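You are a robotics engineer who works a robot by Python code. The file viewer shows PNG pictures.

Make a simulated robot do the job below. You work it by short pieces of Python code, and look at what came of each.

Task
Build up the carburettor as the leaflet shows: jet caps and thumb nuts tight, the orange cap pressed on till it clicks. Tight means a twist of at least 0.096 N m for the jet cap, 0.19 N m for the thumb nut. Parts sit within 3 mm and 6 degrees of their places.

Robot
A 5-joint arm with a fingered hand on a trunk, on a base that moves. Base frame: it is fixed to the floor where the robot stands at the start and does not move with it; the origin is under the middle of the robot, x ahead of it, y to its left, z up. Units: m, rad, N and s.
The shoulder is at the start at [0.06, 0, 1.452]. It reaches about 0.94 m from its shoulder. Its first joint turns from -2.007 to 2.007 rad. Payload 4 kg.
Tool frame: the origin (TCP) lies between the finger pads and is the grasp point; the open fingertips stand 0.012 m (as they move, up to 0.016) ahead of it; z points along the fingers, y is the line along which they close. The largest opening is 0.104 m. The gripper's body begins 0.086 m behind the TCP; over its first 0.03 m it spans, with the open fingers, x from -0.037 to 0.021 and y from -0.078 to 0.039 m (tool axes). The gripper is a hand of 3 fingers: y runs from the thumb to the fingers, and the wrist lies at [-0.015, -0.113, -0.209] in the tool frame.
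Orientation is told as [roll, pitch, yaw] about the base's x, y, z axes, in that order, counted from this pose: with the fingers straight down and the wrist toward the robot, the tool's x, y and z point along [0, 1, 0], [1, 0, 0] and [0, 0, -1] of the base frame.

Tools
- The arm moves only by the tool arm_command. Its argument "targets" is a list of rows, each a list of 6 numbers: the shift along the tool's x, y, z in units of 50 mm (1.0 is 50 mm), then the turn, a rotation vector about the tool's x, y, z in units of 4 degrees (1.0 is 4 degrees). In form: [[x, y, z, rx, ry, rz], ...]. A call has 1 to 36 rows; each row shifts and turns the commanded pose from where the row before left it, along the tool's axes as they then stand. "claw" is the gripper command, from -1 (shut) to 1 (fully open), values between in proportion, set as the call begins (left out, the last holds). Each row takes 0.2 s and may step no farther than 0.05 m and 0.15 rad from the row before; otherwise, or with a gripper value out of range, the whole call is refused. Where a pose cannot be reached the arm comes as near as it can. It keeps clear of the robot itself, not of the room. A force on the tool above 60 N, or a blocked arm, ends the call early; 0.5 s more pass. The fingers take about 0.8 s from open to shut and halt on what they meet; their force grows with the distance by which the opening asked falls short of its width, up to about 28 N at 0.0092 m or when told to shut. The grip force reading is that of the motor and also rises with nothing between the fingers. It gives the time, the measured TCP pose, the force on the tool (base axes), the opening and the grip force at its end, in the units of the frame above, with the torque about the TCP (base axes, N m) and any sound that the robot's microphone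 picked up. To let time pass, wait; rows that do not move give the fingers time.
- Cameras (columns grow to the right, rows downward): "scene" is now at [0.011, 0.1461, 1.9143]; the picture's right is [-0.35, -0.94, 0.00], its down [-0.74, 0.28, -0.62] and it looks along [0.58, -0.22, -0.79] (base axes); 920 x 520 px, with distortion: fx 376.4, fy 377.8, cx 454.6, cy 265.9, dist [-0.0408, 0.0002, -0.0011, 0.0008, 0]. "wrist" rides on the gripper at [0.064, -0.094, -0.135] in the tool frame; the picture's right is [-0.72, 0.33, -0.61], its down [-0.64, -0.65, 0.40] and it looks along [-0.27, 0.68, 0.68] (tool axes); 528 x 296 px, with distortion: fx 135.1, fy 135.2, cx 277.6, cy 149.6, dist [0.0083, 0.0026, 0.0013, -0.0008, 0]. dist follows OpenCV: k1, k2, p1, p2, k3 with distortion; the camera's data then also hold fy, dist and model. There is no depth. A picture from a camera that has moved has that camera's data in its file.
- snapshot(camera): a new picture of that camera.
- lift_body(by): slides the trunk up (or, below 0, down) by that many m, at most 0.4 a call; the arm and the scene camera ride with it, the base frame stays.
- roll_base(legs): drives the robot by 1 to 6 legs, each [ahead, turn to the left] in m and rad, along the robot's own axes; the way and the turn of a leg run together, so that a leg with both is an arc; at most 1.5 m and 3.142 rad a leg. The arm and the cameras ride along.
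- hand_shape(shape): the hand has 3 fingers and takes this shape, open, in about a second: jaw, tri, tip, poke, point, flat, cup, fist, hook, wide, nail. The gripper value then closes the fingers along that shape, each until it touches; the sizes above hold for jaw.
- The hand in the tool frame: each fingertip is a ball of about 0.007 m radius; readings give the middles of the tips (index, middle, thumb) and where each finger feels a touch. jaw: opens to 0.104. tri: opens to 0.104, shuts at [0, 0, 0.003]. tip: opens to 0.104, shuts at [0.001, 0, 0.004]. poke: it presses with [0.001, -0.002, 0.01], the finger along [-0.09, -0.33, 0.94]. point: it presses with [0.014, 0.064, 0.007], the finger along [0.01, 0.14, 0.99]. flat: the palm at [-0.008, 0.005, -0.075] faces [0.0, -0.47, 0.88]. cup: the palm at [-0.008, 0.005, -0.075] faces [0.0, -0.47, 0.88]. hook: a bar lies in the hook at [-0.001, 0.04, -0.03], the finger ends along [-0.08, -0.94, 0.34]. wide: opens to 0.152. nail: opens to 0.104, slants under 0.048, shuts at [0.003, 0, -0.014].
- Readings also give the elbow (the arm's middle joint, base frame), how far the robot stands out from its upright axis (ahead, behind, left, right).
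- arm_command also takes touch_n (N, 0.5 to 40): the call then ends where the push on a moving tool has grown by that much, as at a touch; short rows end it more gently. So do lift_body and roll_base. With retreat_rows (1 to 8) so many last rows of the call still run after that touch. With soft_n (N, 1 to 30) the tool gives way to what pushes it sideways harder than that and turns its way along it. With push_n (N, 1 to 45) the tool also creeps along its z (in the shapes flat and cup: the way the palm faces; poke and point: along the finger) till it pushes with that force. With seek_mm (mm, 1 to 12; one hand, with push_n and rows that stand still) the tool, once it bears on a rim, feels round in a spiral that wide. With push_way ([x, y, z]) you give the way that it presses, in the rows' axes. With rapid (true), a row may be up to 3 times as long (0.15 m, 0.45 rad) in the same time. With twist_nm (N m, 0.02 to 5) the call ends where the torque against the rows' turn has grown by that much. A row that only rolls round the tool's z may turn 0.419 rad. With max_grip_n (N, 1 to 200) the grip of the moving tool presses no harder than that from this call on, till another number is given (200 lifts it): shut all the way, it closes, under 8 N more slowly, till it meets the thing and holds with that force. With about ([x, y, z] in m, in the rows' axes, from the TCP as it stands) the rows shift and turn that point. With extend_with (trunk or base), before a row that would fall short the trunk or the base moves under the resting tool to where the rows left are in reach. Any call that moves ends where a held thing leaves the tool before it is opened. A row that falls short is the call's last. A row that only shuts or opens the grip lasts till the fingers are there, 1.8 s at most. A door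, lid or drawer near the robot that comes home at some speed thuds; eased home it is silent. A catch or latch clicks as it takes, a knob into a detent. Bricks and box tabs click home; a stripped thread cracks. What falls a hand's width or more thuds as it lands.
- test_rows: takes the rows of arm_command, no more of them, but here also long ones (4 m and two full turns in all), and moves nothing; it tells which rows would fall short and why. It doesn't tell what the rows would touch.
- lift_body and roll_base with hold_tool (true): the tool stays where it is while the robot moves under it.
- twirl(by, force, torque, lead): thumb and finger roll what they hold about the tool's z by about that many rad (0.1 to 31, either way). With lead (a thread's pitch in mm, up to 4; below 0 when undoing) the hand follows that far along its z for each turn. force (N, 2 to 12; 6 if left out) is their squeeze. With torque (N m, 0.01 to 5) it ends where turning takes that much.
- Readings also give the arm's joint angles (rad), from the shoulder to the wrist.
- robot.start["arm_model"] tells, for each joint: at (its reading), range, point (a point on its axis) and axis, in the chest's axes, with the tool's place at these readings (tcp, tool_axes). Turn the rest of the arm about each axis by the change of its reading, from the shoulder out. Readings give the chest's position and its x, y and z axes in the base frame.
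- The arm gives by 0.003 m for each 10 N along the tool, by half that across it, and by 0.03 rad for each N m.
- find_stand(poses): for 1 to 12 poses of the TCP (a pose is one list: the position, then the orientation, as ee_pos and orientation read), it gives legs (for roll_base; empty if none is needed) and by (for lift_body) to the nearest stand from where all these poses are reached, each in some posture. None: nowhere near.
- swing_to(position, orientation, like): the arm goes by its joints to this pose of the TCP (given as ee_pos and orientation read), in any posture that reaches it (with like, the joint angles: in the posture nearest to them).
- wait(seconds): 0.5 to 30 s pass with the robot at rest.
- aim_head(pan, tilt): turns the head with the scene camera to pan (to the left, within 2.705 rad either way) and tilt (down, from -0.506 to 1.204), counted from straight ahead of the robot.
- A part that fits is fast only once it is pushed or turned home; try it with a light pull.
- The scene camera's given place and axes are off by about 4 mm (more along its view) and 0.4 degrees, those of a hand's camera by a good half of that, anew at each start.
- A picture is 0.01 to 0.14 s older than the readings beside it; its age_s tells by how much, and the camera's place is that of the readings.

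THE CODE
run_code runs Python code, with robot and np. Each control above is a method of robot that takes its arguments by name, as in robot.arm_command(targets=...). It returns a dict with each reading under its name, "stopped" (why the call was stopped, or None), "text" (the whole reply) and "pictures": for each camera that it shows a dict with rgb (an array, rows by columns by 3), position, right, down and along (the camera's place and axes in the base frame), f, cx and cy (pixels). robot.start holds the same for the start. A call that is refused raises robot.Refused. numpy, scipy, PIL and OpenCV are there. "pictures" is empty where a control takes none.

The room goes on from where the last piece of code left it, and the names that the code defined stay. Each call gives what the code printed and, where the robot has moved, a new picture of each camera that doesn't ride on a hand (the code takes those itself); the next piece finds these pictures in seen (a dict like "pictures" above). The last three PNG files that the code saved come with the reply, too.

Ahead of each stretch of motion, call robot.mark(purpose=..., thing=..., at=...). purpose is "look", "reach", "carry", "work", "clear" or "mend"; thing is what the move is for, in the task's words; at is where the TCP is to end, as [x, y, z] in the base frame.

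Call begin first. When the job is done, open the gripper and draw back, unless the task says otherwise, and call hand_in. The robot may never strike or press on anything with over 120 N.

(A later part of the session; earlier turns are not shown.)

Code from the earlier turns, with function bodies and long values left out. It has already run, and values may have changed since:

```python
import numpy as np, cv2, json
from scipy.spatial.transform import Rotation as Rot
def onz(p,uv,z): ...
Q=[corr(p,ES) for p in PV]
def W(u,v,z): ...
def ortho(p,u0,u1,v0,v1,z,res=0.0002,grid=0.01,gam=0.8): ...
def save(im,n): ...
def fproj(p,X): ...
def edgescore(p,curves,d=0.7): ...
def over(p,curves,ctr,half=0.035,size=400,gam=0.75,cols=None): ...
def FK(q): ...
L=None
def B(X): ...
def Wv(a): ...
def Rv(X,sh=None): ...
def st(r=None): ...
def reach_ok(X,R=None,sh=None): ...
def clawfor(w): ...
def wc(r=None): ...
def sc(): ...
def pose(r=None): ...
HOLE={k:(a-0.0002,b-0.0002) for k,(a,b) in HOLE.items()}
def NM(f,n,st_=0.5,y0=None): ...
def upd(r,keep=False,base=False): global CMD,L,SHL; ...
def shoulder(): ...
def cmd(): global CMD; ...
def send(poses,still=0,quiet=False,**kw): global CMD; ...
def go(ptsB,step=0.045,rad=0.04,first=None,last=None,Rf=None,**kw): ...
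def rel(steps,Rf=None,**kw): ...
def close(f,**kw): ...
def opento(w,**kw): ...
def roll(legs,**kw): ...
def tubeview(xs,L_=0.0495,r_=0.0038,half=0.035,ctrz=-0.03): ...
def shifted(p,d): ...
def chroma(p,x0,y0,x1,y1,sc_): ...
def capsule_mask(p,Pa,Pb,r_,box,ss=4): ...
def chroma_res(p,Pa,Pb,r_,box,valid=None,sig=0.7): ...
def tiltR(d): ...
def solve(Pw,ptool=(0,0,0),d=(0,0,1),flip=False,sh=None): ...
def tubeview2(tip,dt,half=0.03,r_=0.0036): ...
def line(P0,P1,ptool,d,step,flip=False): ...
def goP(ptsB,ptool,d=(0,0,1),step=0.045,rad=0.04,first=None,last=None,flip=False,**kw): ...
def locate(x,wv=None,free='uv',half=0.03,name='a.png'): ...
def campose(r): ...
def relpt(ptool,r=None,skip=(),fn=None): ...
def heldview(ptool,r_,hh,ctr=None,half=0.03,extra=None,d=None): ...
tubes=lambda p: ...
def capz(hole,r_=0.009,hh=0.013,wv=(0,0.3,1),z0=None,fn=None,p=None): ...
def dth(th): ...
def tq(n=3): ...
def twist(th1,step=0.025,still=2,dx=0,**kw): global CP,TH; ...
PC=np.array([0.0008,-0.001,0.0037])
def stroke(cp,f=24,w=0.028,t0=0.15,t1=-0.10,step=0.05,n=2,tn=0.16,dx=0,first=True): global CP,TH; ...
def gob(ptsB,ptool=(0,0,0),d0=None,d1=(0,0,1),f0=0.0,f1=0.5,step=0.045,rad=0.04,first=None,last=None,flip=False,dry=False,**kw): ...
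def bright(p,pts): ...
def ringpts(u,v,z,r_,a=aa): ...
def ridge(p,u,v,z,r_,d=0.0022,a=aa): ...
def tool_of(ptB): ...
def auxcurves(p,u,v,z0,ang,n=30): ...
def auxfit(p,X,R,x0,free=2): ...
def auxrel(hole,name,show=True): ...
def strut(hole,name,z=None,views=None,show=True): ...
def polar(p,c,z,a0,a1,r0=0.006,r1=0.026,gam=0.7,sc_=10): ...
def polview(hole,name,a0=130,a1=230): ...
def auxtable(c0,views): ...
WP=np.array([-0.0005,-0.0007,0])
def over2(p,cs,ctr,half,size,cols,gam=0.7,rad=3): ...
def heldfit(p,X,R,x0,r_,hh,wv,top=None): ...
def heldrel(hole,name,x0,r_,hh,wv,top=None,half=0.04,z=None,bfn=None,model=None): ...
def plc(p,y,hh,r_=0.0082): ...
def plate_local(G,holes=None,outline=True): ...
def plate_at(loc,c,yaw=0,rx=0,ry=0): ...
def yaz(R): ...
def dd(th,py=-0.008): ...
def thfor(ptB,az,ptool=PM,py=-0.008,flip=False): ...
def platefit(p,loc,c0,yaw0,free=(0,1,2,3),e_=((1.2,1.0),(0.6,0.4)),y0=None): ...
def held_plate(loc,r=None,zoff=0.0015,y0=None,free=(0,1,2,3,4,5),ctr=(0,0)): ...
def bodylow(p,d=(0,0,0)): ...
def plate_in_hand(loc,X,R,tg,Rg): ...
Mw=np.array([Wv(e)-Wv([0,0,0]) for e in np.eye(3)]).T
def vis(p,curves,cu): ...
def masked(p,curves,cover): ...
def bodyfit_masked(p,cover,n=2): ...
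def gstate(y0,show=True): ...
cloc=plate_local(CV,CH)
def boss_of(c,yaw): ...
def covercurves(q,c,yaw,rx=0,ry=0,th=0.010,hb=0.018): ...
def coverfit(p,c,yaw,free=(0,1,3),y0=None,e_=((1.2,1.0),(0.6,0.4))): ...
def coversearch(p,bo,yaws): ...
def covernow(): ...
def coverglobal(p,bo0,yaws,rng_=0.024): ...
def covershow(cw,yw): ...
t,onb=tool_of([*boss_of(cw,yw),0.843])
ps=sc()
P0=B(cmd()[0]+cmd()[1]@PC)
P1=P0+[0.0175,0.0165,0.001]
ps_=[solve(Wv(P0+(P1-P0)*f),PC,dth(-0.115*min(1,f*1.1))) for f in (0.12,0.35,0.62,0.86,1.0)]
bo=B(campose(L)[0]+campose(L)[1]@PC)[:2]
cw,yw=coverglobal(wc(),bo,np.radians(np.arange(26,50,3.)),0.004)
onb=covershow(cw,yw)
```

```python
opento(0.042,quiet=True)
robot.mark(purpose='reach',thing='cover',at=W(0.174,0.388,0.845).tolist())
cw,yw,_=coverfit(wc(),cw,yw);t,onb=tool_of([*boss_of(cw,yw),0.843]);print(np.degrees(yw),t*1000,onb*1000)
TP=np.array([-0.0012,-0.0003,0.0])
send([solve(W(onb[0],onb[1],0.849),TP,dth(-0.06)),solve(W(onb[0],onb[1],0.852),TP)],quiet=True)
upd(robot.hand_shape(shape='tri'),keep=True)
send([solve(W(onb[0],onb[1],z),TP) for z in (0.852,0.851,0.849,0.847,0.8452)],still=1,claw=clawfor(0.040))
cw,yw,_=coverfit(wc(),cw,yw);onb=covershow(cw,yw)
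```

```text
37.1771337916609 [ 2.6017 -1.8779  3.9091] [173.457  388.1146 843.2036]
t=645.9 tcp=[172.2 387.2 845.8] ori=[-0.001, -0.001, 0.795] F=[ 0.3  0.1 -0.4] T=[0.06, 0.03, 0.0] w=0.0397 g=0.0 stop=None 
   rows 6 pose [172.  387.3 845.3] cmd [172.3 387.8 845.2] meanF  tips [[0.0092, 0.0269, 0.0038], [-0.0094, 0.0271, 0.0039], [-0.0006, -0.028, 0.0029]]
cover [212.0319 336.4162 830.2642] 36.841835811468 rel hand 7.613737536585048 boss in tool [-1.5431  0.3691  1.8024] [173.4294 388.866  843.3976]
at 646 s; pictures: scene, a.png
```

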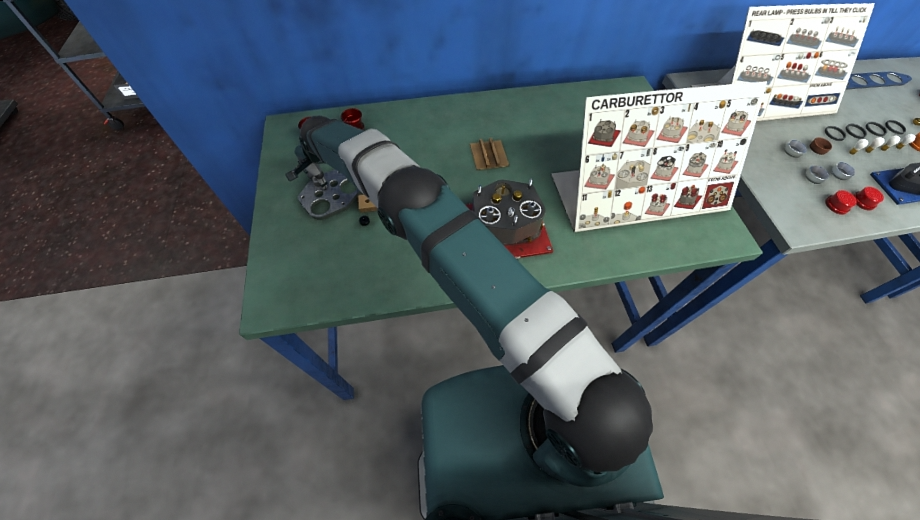

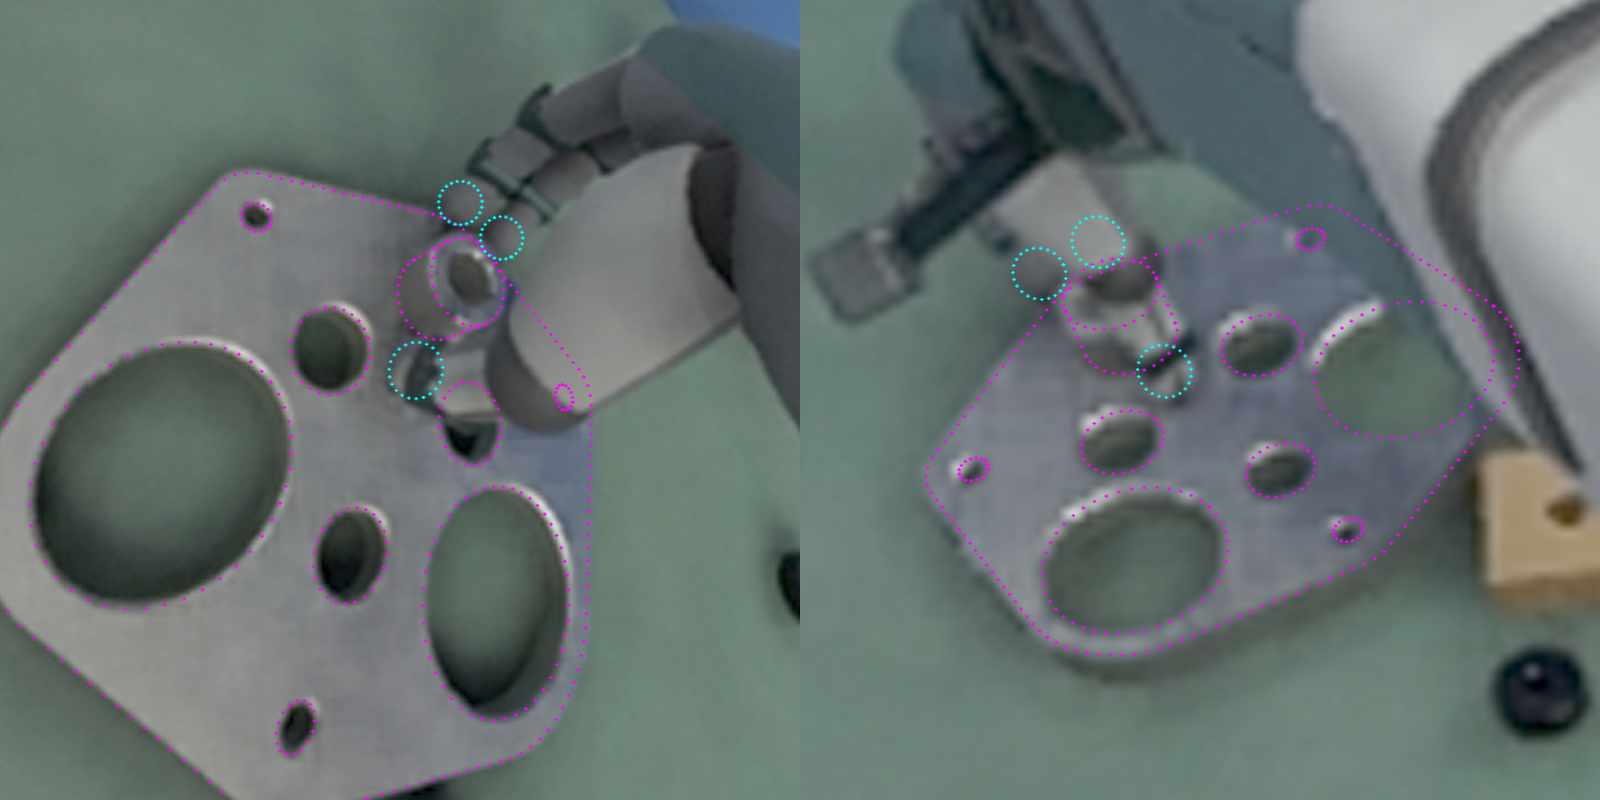

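```python
close(22)
cw,yw,_=coverfit(wc(),cw,yw);X,R=campose(L);print('rel hand',np.degrees(yw+np.pi/2-yaz(R)))
tc0=R.T@(Wv(cw)-X);Rc0=R.T@Mw@Rot.from_euler('z',yw).as_matrix()
robot.mark(purpose='carry',thing='cover',at=W(*HOLE['bowl'],0.94).tolist())
rel([np.array([0,0,z]) for z in (0.002,0.004,0.006,0.006,0.004)],still=3)
def cover6(tc,Rc,r=None,show=True,e_=((1.5,1.5),(1.0,0.8),(0.6,0.4),(0.6,0.25)),pre=True):
    "refit the held cover (pose in the tool) in the wrist picture; turns are about the boss"
    r=r or L;p=wc(r);X,R=campose(r);bt=tc+Rc@[0,0.065,0.011]
    def cur(y):
        Rn=Rot.from_rotvec(y[3:]*0.015).as_matrix();return bt+y[:3]*1e-3+Rn@(tc-bt),Rn@Rc
    sc_=lambda y,e:edgescore(p,plate_in_hand(cloc,X,R,*cur(y)),e)
    y=np.zeros(6)
    if pre:
        y=max((np.array([0,0,0,a_,b_,c_]) for a_ in np.arange(-16,17,2.) for b_ in(-3,0,3.) for c_ in(-2,0,2.)),key=lambda y:sc_(y,2.0))
        y[3:]=NM(lambda v:-sc_(np.r_[0,0,0,v],1.2),3,1.0,y[3:])
    for e,s_ in e_[1:]: y=NM(lambda y:-sc_(y,e)+0.004*np.sum(y[:3]**2),6,s_,y)
    t2,R2=cur(y);eul=np.degrees(Rot.from_matrix(Mw.T@R@R2).as_euler('xyz'))
    print('cover',np.round(B(X+R@t2)*1000,1),'pitch,roll,yaw',np.round(eul,2),'change',np.round(y[:3],1),np.round(np.degrees(y[3:]*0.015),2))
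    if show:
        cu=plate_in_hand(cloc,X,R,t2,R2);save(np.hstack([over(q,[c_[::2] for c_ in cu],X+R@(t2+R2@[0,0.02,0]),0.11,900,gam=0.8) for q in (p,sc())]),'a.png')
    return t2,R2
tc1,Rc1=cover6(tc0,Rc0)
```

```text
t=647.4 tcp=[172.  387.  845.6] ori=[-0.001, -0.001, 0.795] F=[-0.4 -1.3  0.3] T=[0.08, -0.07, -0.06] w=0.0172 g=21.7 stop=None {'touch': [[0.0084, 0.0111, 0.0032], [-0.0048, 0.0128, 0.0111], [0.0001, -0.0131, 0.0021]]}
   rows 1 pose [171.9 387.1 845.1] cmd [172.3 387.8 845.2] meanF [-0.2 -0.2  0.4] tips [[0.009, 0.0116, 0.0027], [-0.0093, 0.0158, 0.0046], [0.0003, -0.0152, 0.0015]]
rel hand 7.43660812155606
t=649.1 tcp=[171.8 387.8 866. ] ori=[0.0, -0.004, 0.793] F=[ 0.4 -0.2 -4.6] T=[0.12, -0.06, -0.04] w=0.0142 g=21.9 stop=None {'touch': [[0.0067, 0.0097, 0.0063], [-0.0065, 0.0124, 0.0109], [-0.0007, -0.0135, 0.002]]}
   rows 8 pose [171.9 387.1 865.5] cmd [172.3 387.8 867.2] meanF [-0.   0.1 -4.2] tips [[0.0085, 0.0108, 0.0033], [-0.0093, 0.0158, 0.0046], [-0.0013, -0.0141, 0.002]]
cover [215.6 338.4 848.7] pitch,roll,yaw [ 0.73  4.94 39.23] change [-2.1 -0.1  1.2] [ 0.13  4.97 -2.48]
at 649 s; pictures: scene, a.png
```

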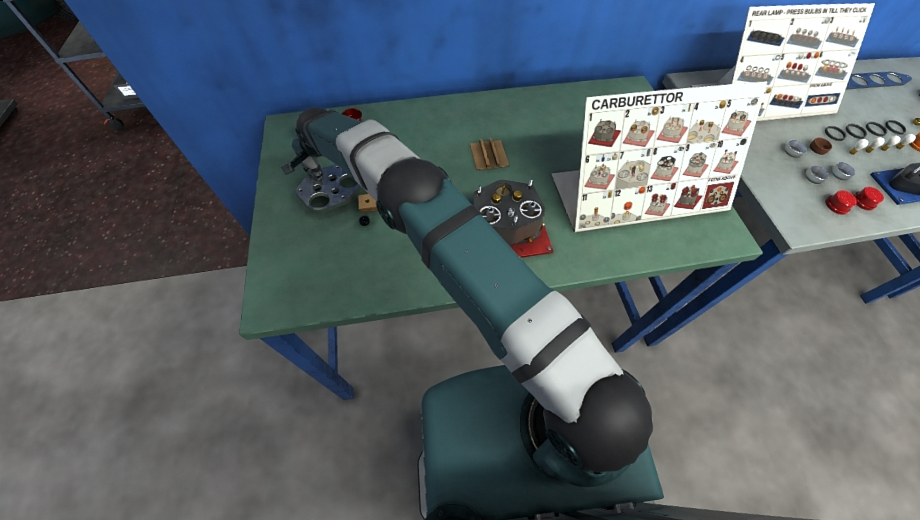

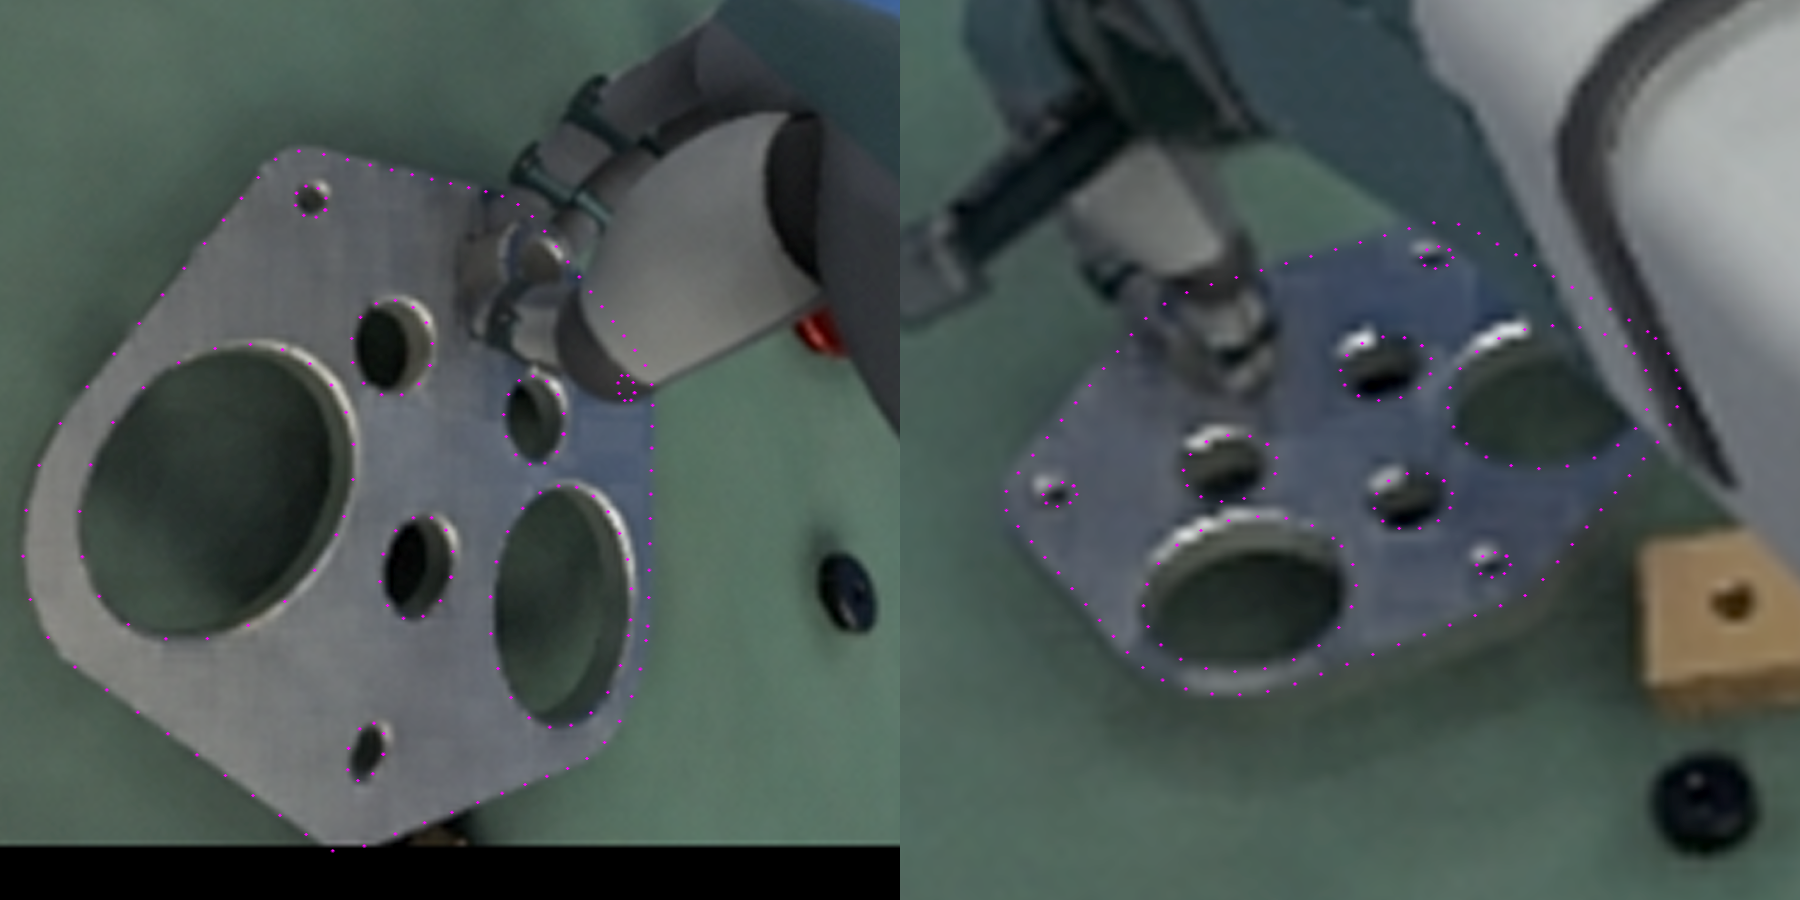

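```python
robot.mark(purpose='mend',thing='cover',at=W(0.173,0.388,0.845).tolist())
P0=B(cmd()[0]+cmd()[1]@PC)
send([solve(Wv(P0+[0,0,dz]),PC,dth(t_)) for dz,t_ in ((-0.002,-0.02),(-0.007,-0.035),(-0.013,-0.035),(-0.018,-0.035),(-0.021,-0.035))],still=2)
tc1,Rc1=cover6(tc1,Rc1,show=False)
opento(0.040,quiet=True)
bo=B(campose(L)[0]+campose(L)[1]@PC)[:2];cw,yw=coverglobal(wc(),bo,np.radians(np.arange(29,44,3.)),0.004);onb=covershow(cw,yw)
```

```text
t=650.6 tcp=[173.  388.  846.3] ori=[0.034, -0.001, 0.744] F=[-0.7 -1.  -2.5] T=[0.05, -0.16, 0.01] w=0.0137 g=22.3 stop=None {'touch': [[0.0072, 0.0098, 0.0026], [-0.0044, 0.0117, 0.011], [0.0003, -0.0125, 0.003]]}
   rows 7 pose [172.9 389.2 846.3] cmd [172.4 387.8 846.2] meanF [-0.2 -0.3 -2. ] tips [[0.0085, 0.0108, 0.0033], [-0.0093, 0.0158, 0.0046], [0.0004, -0.0149, 0.0016]]
cover [214.3 340.2 831.3] pitch,roll,yaw [-0.85  0.34 37.1 ] change [ 1.3 -0.2  0.4] [ 0.68 -6.77 -0.85]
cover [215.1764 337.3466 830.2642] 36.86175236530632 rel hand 10.53498438193123 boss in tool [-5.0953  0.808   4.1209] [176.5115 390.7615 841.8731]
at 652 s; pictures: scene, a.png
```

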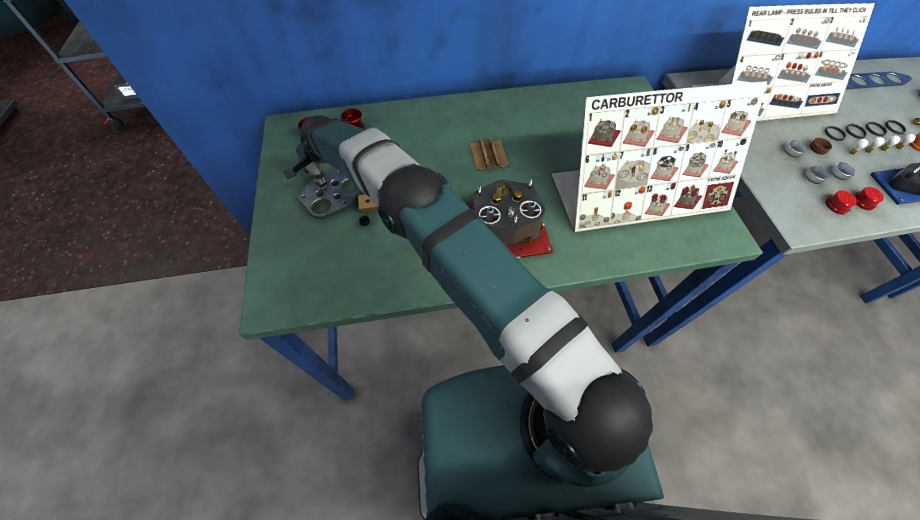

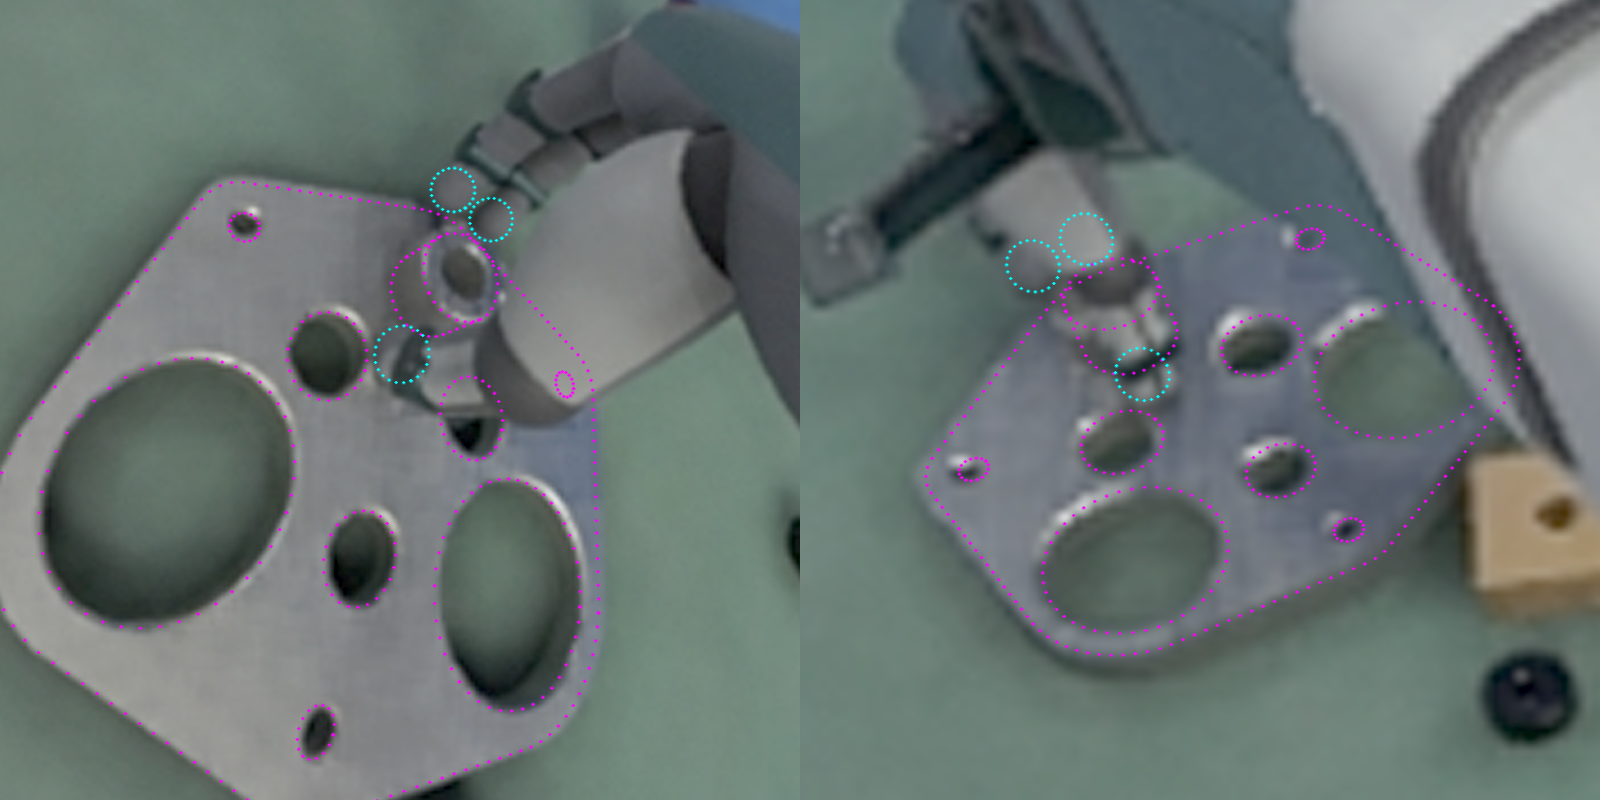

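```python
thC=0.125;TP3=np.array([-0.0012,-0.0002,0.0035])
tgt=np.array([onb[0]+0.0002,onb[1]-0.0002,0.8419])
X0,R0_=cmd();p0=B(X0+R0_@TP3)
send([solve(Wv(p0+(tgt-p0)*f),TP3,dth(-0.035+(thC+0.035)*f)) for f in (0.3,0.7,1)],still=1)
cw,yw,_=coverfit(wc(),cw,yw);onb=covershow(cw,yw)
```

```text
t=653.0 tcp=[174.1 389.5 844.1] ori=[-0.124, -0.001, 0.962] F=[ 0.3 -0.5  0.4] T=[0.0, 0.0, -0.01] w=0.0397 g=0.0 stop=None 
   rows 4 pose [174.6 389.7 844.8] cmd [175.3 389.7 845.2] meanF  tips [[0.0073, 0.0274, 0.0039], [-0.0094, 0.0285, 0.004], [0.0, -0.028, 0.0027]]
cover [214.9367 338.9224 830.2642] 36.92488777994429 rel hand -1.9365352967898675 boss in tool [-0.89    0.3129  2.6722] [176.0697 390.7024 842.6827]
at 653 s; pictures: scene, a.png
```

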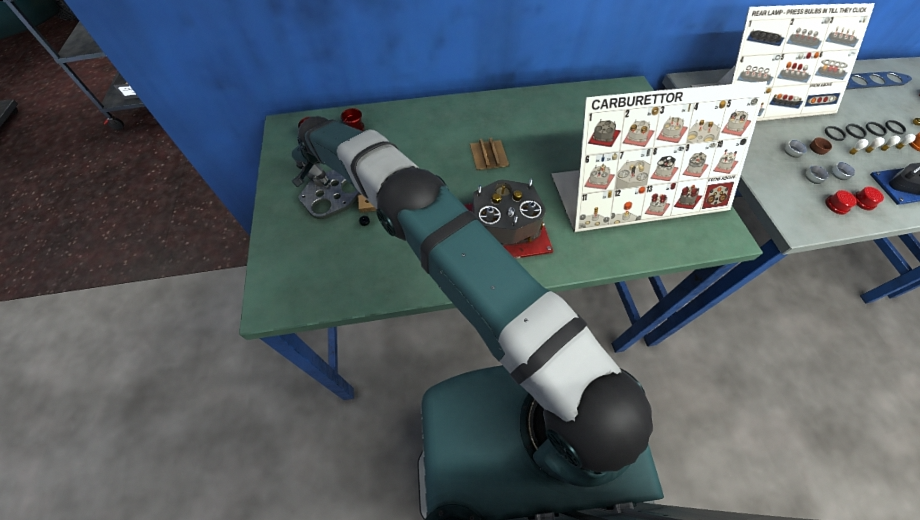

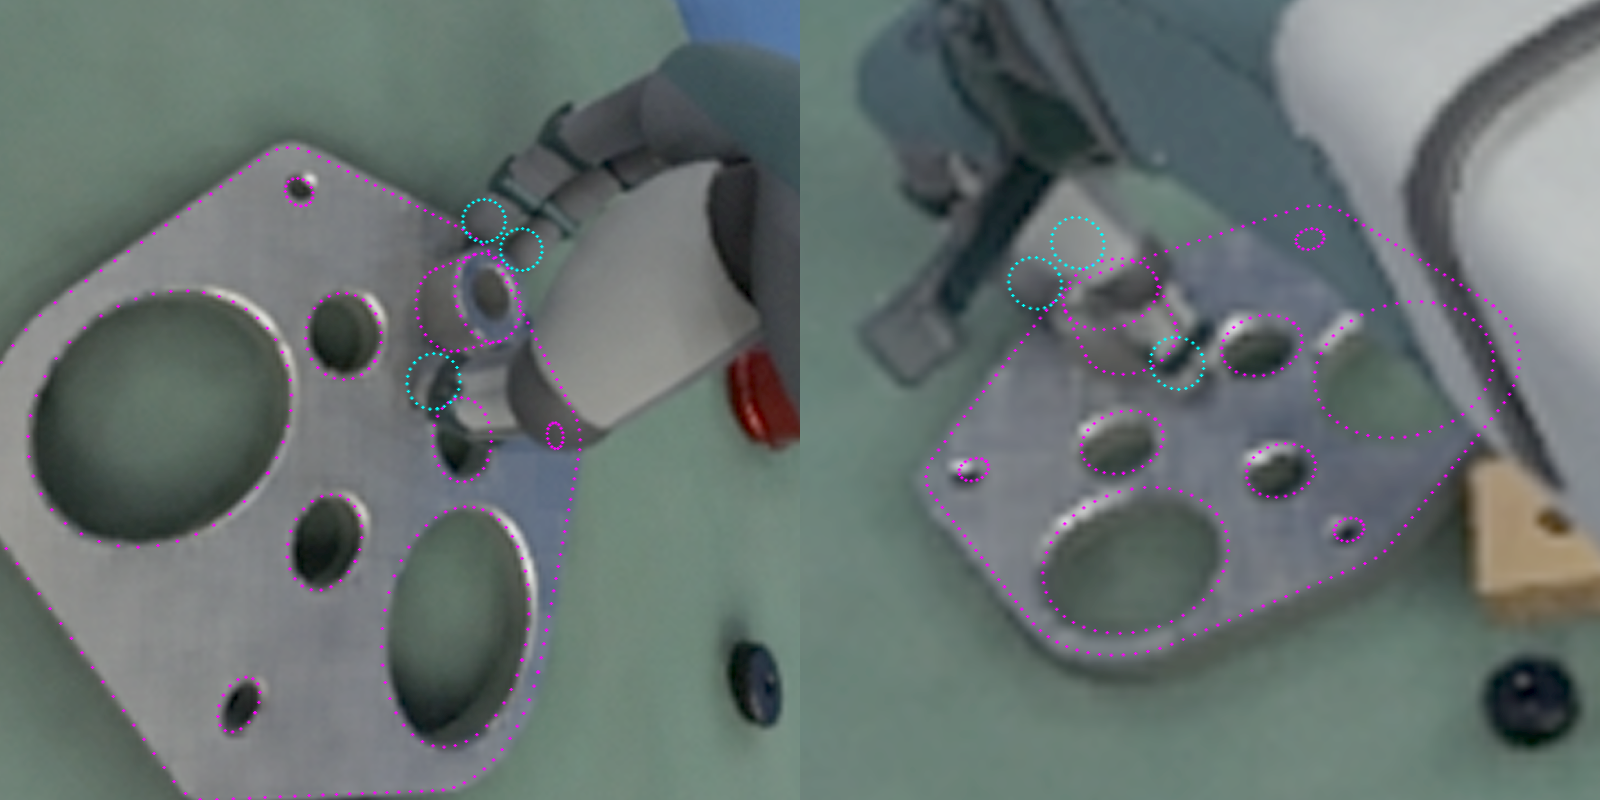

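```python
import inspect
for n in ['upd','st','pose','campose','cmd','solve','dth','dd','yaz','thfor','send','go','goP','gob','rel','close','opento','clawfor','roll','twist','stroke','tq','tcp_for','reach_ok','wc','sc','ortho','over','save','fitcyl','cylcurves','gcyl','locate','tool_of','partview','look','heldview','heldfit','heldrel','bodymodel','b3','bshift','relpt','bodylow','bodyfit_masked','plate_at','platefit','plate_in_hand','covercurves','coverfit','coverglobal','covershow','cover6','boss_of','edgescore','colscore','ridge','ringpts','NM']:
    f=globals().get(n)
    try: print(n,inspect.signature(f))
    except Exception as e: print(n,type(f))
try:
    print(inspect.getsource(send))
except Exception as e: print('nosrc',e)
st()
print(L['text'] if 'text' in L else L.keys())
p=wc(); 
from PIL import Image
Image.fromarray(p['rgb']).resize((1584,888),Image.BICUBIC).save('w.png')
p2=sc(); Image.fromarray(p2['rgb']).resize((1840,1040),Image.BICUBIC).save('s.png')
```

```text
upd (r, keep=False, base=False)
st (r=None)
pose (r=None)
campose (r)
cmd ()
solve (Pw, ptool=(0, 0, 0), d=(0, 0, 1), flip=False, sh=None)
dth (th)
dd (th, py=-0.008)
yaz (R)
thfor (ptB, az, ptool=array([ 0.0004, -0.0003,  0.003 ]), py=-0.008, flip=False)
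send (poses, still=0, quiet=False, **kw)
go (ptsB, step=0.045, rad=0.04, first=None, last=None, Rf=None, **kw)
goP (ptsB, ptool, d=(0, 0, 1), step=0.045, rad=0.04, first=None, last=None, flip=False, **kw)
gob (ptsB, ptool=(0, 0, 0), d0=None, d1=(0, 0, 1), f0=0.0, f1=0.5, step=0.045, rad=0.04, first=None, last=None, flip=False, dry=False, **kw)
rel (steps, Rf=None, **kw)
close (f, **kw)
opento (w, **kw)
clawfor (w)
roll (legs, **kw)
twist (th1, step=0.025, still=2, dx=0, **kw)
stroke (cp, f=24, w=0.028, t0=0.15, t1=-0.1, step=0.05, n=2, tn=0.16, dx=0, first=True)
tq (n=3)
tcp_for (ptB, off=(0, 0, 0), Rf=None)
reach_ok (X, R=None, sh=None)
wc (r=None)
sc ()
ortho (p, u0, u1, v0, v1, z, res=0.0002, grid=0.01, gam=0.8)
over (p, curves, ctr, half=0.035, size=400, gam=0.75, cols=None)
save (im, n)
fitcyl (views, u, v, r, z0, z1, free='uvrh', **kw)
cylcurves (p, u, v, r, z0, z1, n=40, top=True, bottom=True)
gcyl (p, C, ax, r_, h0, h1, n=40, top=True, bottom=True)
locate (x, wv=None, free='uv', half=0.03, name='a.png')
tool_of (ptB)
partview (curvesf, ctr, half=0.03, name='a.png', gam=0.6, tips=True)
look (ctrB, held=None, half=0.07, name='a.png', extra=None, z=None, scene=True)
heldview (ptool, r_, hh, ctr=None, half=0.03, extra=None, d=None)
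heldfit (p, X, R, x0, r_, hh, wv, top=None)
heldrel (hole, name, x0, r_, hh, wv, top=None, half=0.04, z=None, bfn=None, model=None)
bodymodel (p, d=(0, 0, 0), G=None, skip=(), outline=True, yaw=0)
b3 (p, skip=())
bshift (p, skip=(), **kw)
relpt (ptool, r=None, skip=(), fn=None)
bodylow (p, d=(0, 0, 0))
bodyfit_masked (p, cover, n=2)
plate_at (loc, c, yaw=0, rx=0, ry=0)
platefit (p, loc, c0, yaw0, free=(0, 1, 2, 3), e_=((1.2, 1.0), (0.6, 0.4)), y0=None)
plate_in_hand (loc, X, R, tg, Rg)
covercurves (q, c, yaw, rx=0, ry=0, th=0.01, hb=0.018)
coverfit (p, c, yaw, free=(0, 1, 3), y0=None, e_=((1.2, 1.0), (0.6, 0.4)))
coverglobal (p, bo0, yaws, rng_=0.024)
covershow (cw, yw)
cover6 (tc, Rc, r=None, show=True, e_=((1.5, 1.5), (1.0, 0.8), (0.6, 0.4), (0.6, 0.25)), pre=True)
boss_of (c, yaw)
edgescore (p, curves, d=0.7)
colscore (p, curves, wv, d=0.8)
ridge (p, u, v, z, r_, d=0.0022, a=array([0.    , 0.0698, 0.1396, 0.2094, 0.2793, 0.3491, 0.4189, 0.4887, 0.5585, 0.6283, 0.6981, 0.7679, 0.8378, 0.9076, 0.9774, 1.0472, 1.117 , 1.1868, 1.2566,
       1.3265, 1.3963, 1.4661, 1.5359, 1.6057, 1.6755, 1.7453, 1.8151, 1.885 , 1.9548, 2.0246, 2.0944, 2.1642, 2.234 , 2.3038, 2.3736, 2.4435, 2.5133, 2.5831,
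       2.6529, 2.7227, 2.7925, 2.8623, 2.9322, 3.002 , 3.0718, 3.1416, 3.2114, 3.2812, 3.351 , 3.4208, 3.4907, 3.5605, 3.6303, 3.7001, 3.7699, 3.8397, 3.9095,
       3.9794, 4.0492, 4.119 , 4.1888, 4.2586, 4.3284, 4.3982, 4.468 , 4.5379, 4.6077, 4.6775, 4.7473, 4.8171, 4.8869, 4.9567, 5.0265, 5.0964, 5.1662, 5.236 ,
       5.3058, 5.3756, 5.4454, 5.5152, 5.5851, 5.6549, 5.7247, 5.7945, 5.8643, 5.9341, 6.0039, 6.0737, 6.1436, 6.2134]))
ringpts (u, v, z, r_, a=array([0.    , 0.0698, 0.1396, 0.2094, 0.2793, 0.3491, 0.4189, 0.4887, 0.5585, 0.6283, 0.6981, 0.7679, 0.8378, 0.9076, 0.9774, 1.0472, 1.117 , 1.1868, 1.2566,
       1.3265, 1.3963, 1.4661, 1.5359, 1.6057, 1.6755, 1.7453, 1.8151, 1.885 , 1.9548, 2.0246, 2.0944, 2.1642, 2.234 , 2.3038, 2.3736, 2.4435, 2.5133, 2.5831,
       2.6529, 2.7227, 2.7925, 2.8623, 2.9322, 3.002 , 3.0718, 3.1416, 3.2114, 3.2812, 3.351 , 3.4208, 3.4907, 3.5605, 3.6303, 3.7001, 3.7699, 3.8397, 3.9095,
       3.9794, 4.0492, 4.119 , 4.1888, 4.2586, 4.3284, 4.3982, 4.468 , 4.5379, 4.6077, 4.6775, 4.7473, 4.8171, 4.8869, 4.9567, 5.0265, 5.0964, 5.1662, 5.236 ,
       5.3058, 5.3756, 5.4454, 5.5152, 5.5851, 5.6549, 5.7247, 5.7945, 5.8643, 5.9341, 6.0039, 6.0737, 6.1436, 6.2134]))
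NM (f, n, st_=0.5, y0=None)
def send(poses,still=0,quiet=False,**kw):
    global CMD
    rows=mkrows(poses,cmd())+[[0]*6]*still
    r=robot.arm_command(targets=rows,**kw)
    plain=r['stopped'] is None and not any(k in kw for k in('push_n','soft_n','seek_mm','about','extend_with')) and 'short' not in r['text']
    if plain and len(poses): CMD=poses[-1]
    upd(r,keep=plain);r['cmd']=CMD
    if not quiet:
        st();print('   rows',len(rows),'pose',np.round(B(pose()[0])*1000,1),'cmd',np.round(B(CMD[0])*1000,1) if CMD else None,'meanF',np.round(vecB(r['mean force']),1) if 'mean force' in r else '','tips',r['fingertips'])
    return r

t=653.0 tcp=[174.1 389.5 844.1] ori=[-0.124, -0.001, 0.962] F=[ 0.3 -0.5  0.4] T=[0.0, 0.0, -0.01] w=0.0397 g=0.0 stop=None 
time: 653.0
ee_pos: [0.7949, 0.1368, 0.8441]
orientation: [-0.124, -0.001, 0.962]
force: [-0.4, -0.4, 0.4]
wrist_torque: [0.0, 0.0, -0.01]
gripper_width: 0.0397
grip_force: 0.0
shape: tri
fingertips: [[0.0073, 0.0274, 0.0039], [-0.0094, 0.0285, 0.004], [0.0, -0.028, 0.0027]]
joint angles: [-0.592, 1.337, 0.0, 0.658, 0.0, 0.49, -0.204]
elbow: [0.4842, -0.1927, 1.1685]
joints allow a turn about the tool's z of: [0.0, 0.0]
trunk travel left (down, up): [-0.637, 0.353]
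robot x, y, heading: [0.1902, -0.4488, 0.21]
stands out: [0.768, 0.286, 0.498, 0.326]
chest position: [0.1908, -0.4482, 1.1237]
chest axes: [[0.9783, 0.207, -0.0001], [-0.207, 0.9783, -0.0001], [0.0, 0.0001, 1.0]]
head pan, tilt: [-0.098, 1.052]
at 653 s; pictures: w.png, s.png
```

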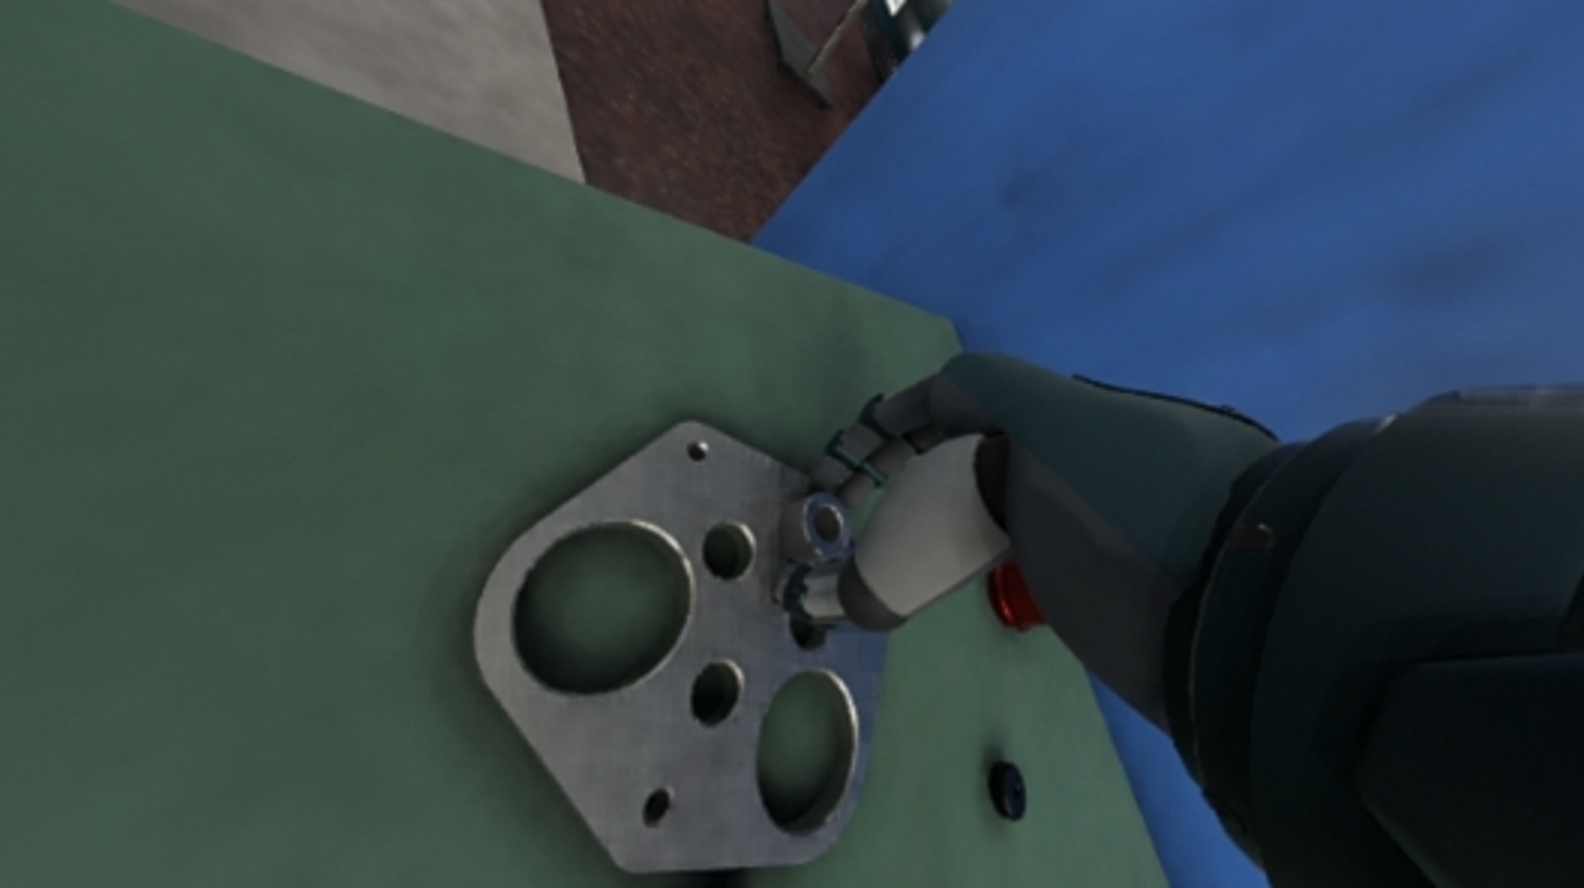

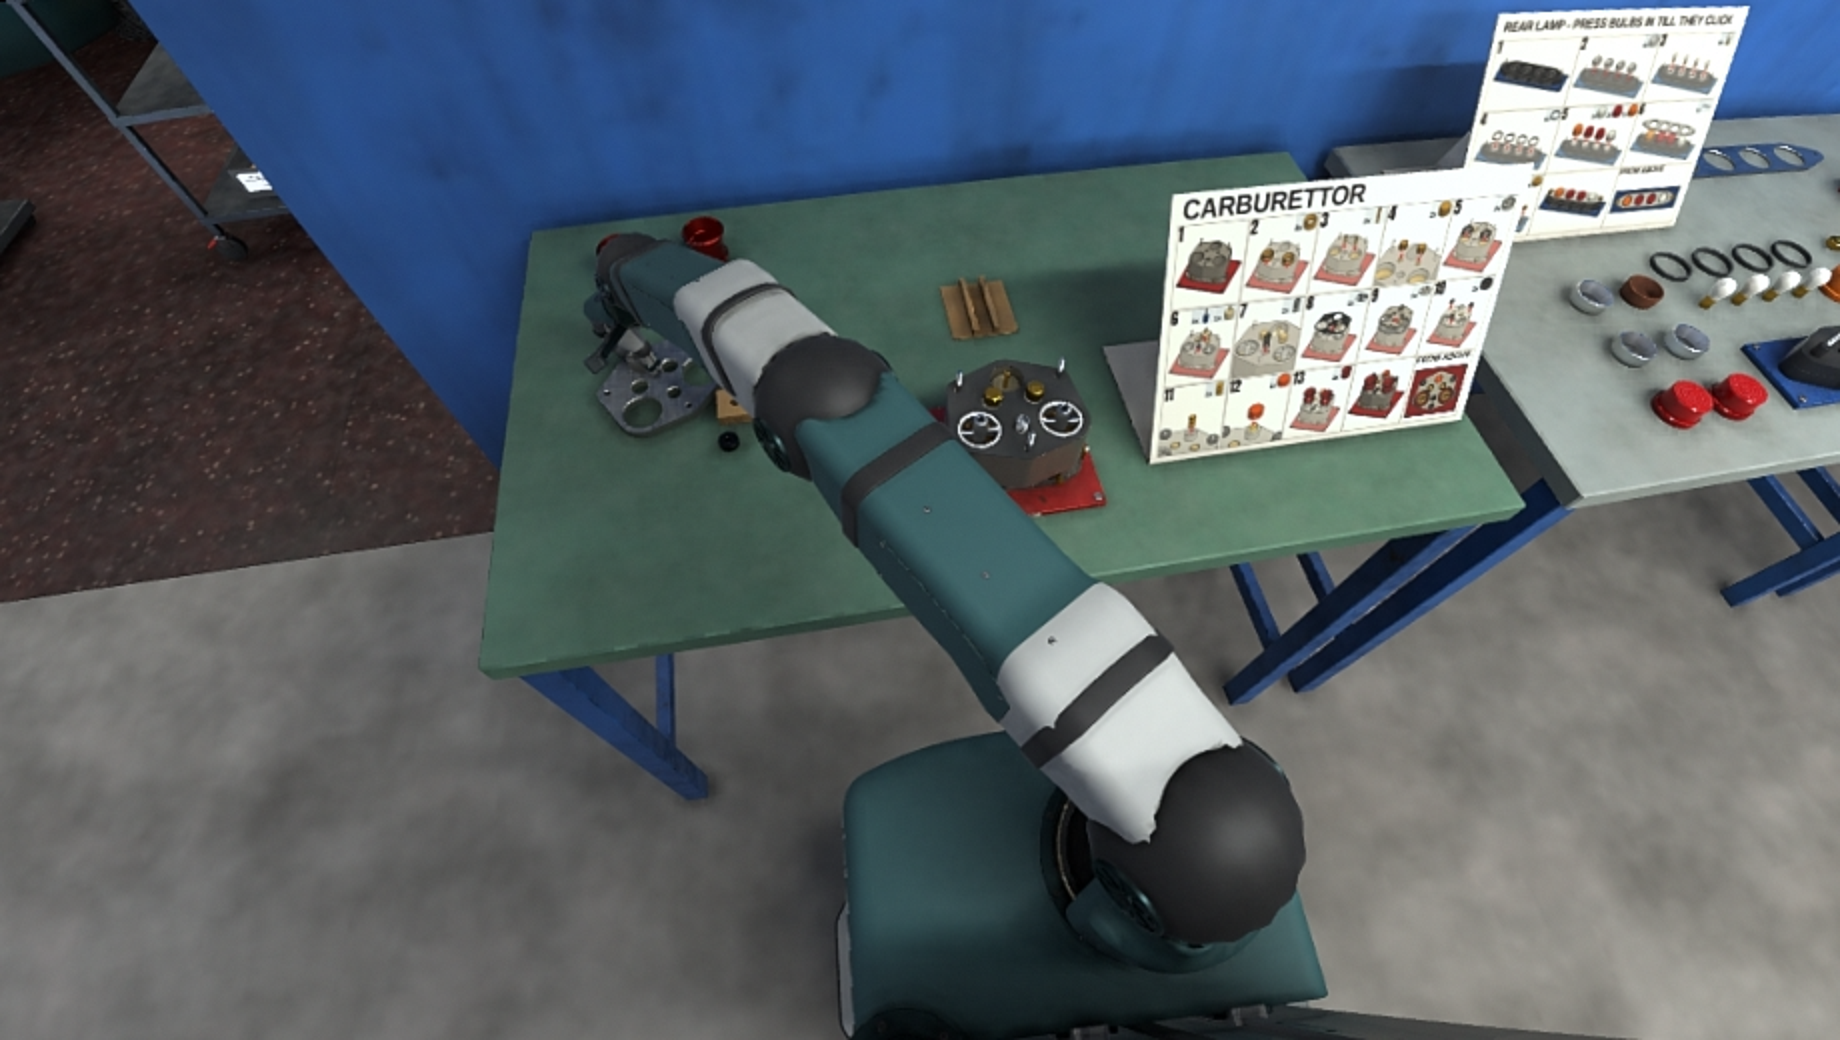

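```python
robot.mark(purpose='reach',thing='cover',at=[float(a) for a in pose()[0]])
close(22)
X,R=campose(L)
tc0=R.T@(Wv(cw)-X); Rc0=R.T@Mw@Rot.from_euler('z',yw).as_matrix()
tc0,Rc0=cover6(tc0,Rc0,pre=False)
print(L['text'])
```

```text
t=654.5 tcp=[174.6 389.3 845.2] ori=[-0.124, -0.003, 0.962] F=[ 0.8 -0.4  0.7] T=[-0.04, 0.05, 0.09] w=0.0183 g=22.2 stop=None {'touch': [[0.0089, 0.0189, 0.0036], [-0.0072, 0.005, 0.0076], [0.0012, -0.0059, -0.0005]]}
   rows 1 pose [174.7 388.9 846.1] cmd [175.3 389.7 845.2] meanF [0.2 0.3 0.6] tips [[0.0101, 0.0196, 0.0031], [-0.01, 0.0075, 0.0007], [0.0003, -0.0077, -0.0002]]
cover [206.5 337.9 832.3] pitch,roll,yaw [-0.92 -0.04 37.21] change [ 7.3  4.7 -1.9] [ 0.88 -0.02 -0.4 ]
time: 654.5
ee_pos: [0.7948, 0.1363, 0.8452]
orientation: [-0.124, -0.003, 0.962]
force: [-0.2, -0.9, 0.7]
mean force: [0.32, -0.14, 0.55]
wrist_torque: [-0.04, 0.05, 0.09]
gripper_width: 0.0183
grip_force: 22.2
shape: tri
fingertips: [[0.0101, 0.0196, 0.0031], [-0.01, 0.0075, 0.0007], [0.0003, -0.0077, -0.0002]]
touch: [[0.0089, 0.0189, 0.0036], [-0.0072, 0.005, 0.0076], [0.0012, -0.0059, -0.0005]]
joint angles: [-0.592, 1.33, 0.0, 0.674, 0.0, 0.482, -0.204]
elbow: [0.4865, -0.1939, 1.1681]
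joints allow a turn about the tool's z of: [0.0, 0.0]
trunk travel left (down, up): [-0.637, 0.353]
robot x, y, heading: [0.1902, -0.4488, 0.21]
stands out: [0.759, 0.286, 0.497, 0.326]
chest position: [0.1908, -0.4484, 1.1237]
chest axes: [[0.9784, 0.2068, 0.0], [-0.2068, 0.9784, 0.0001], [0.0, -0.0001, 1.0]]
head pan, tilt: [-0.098, 1.052]
at 655 s; pictures: scene, a.png
```

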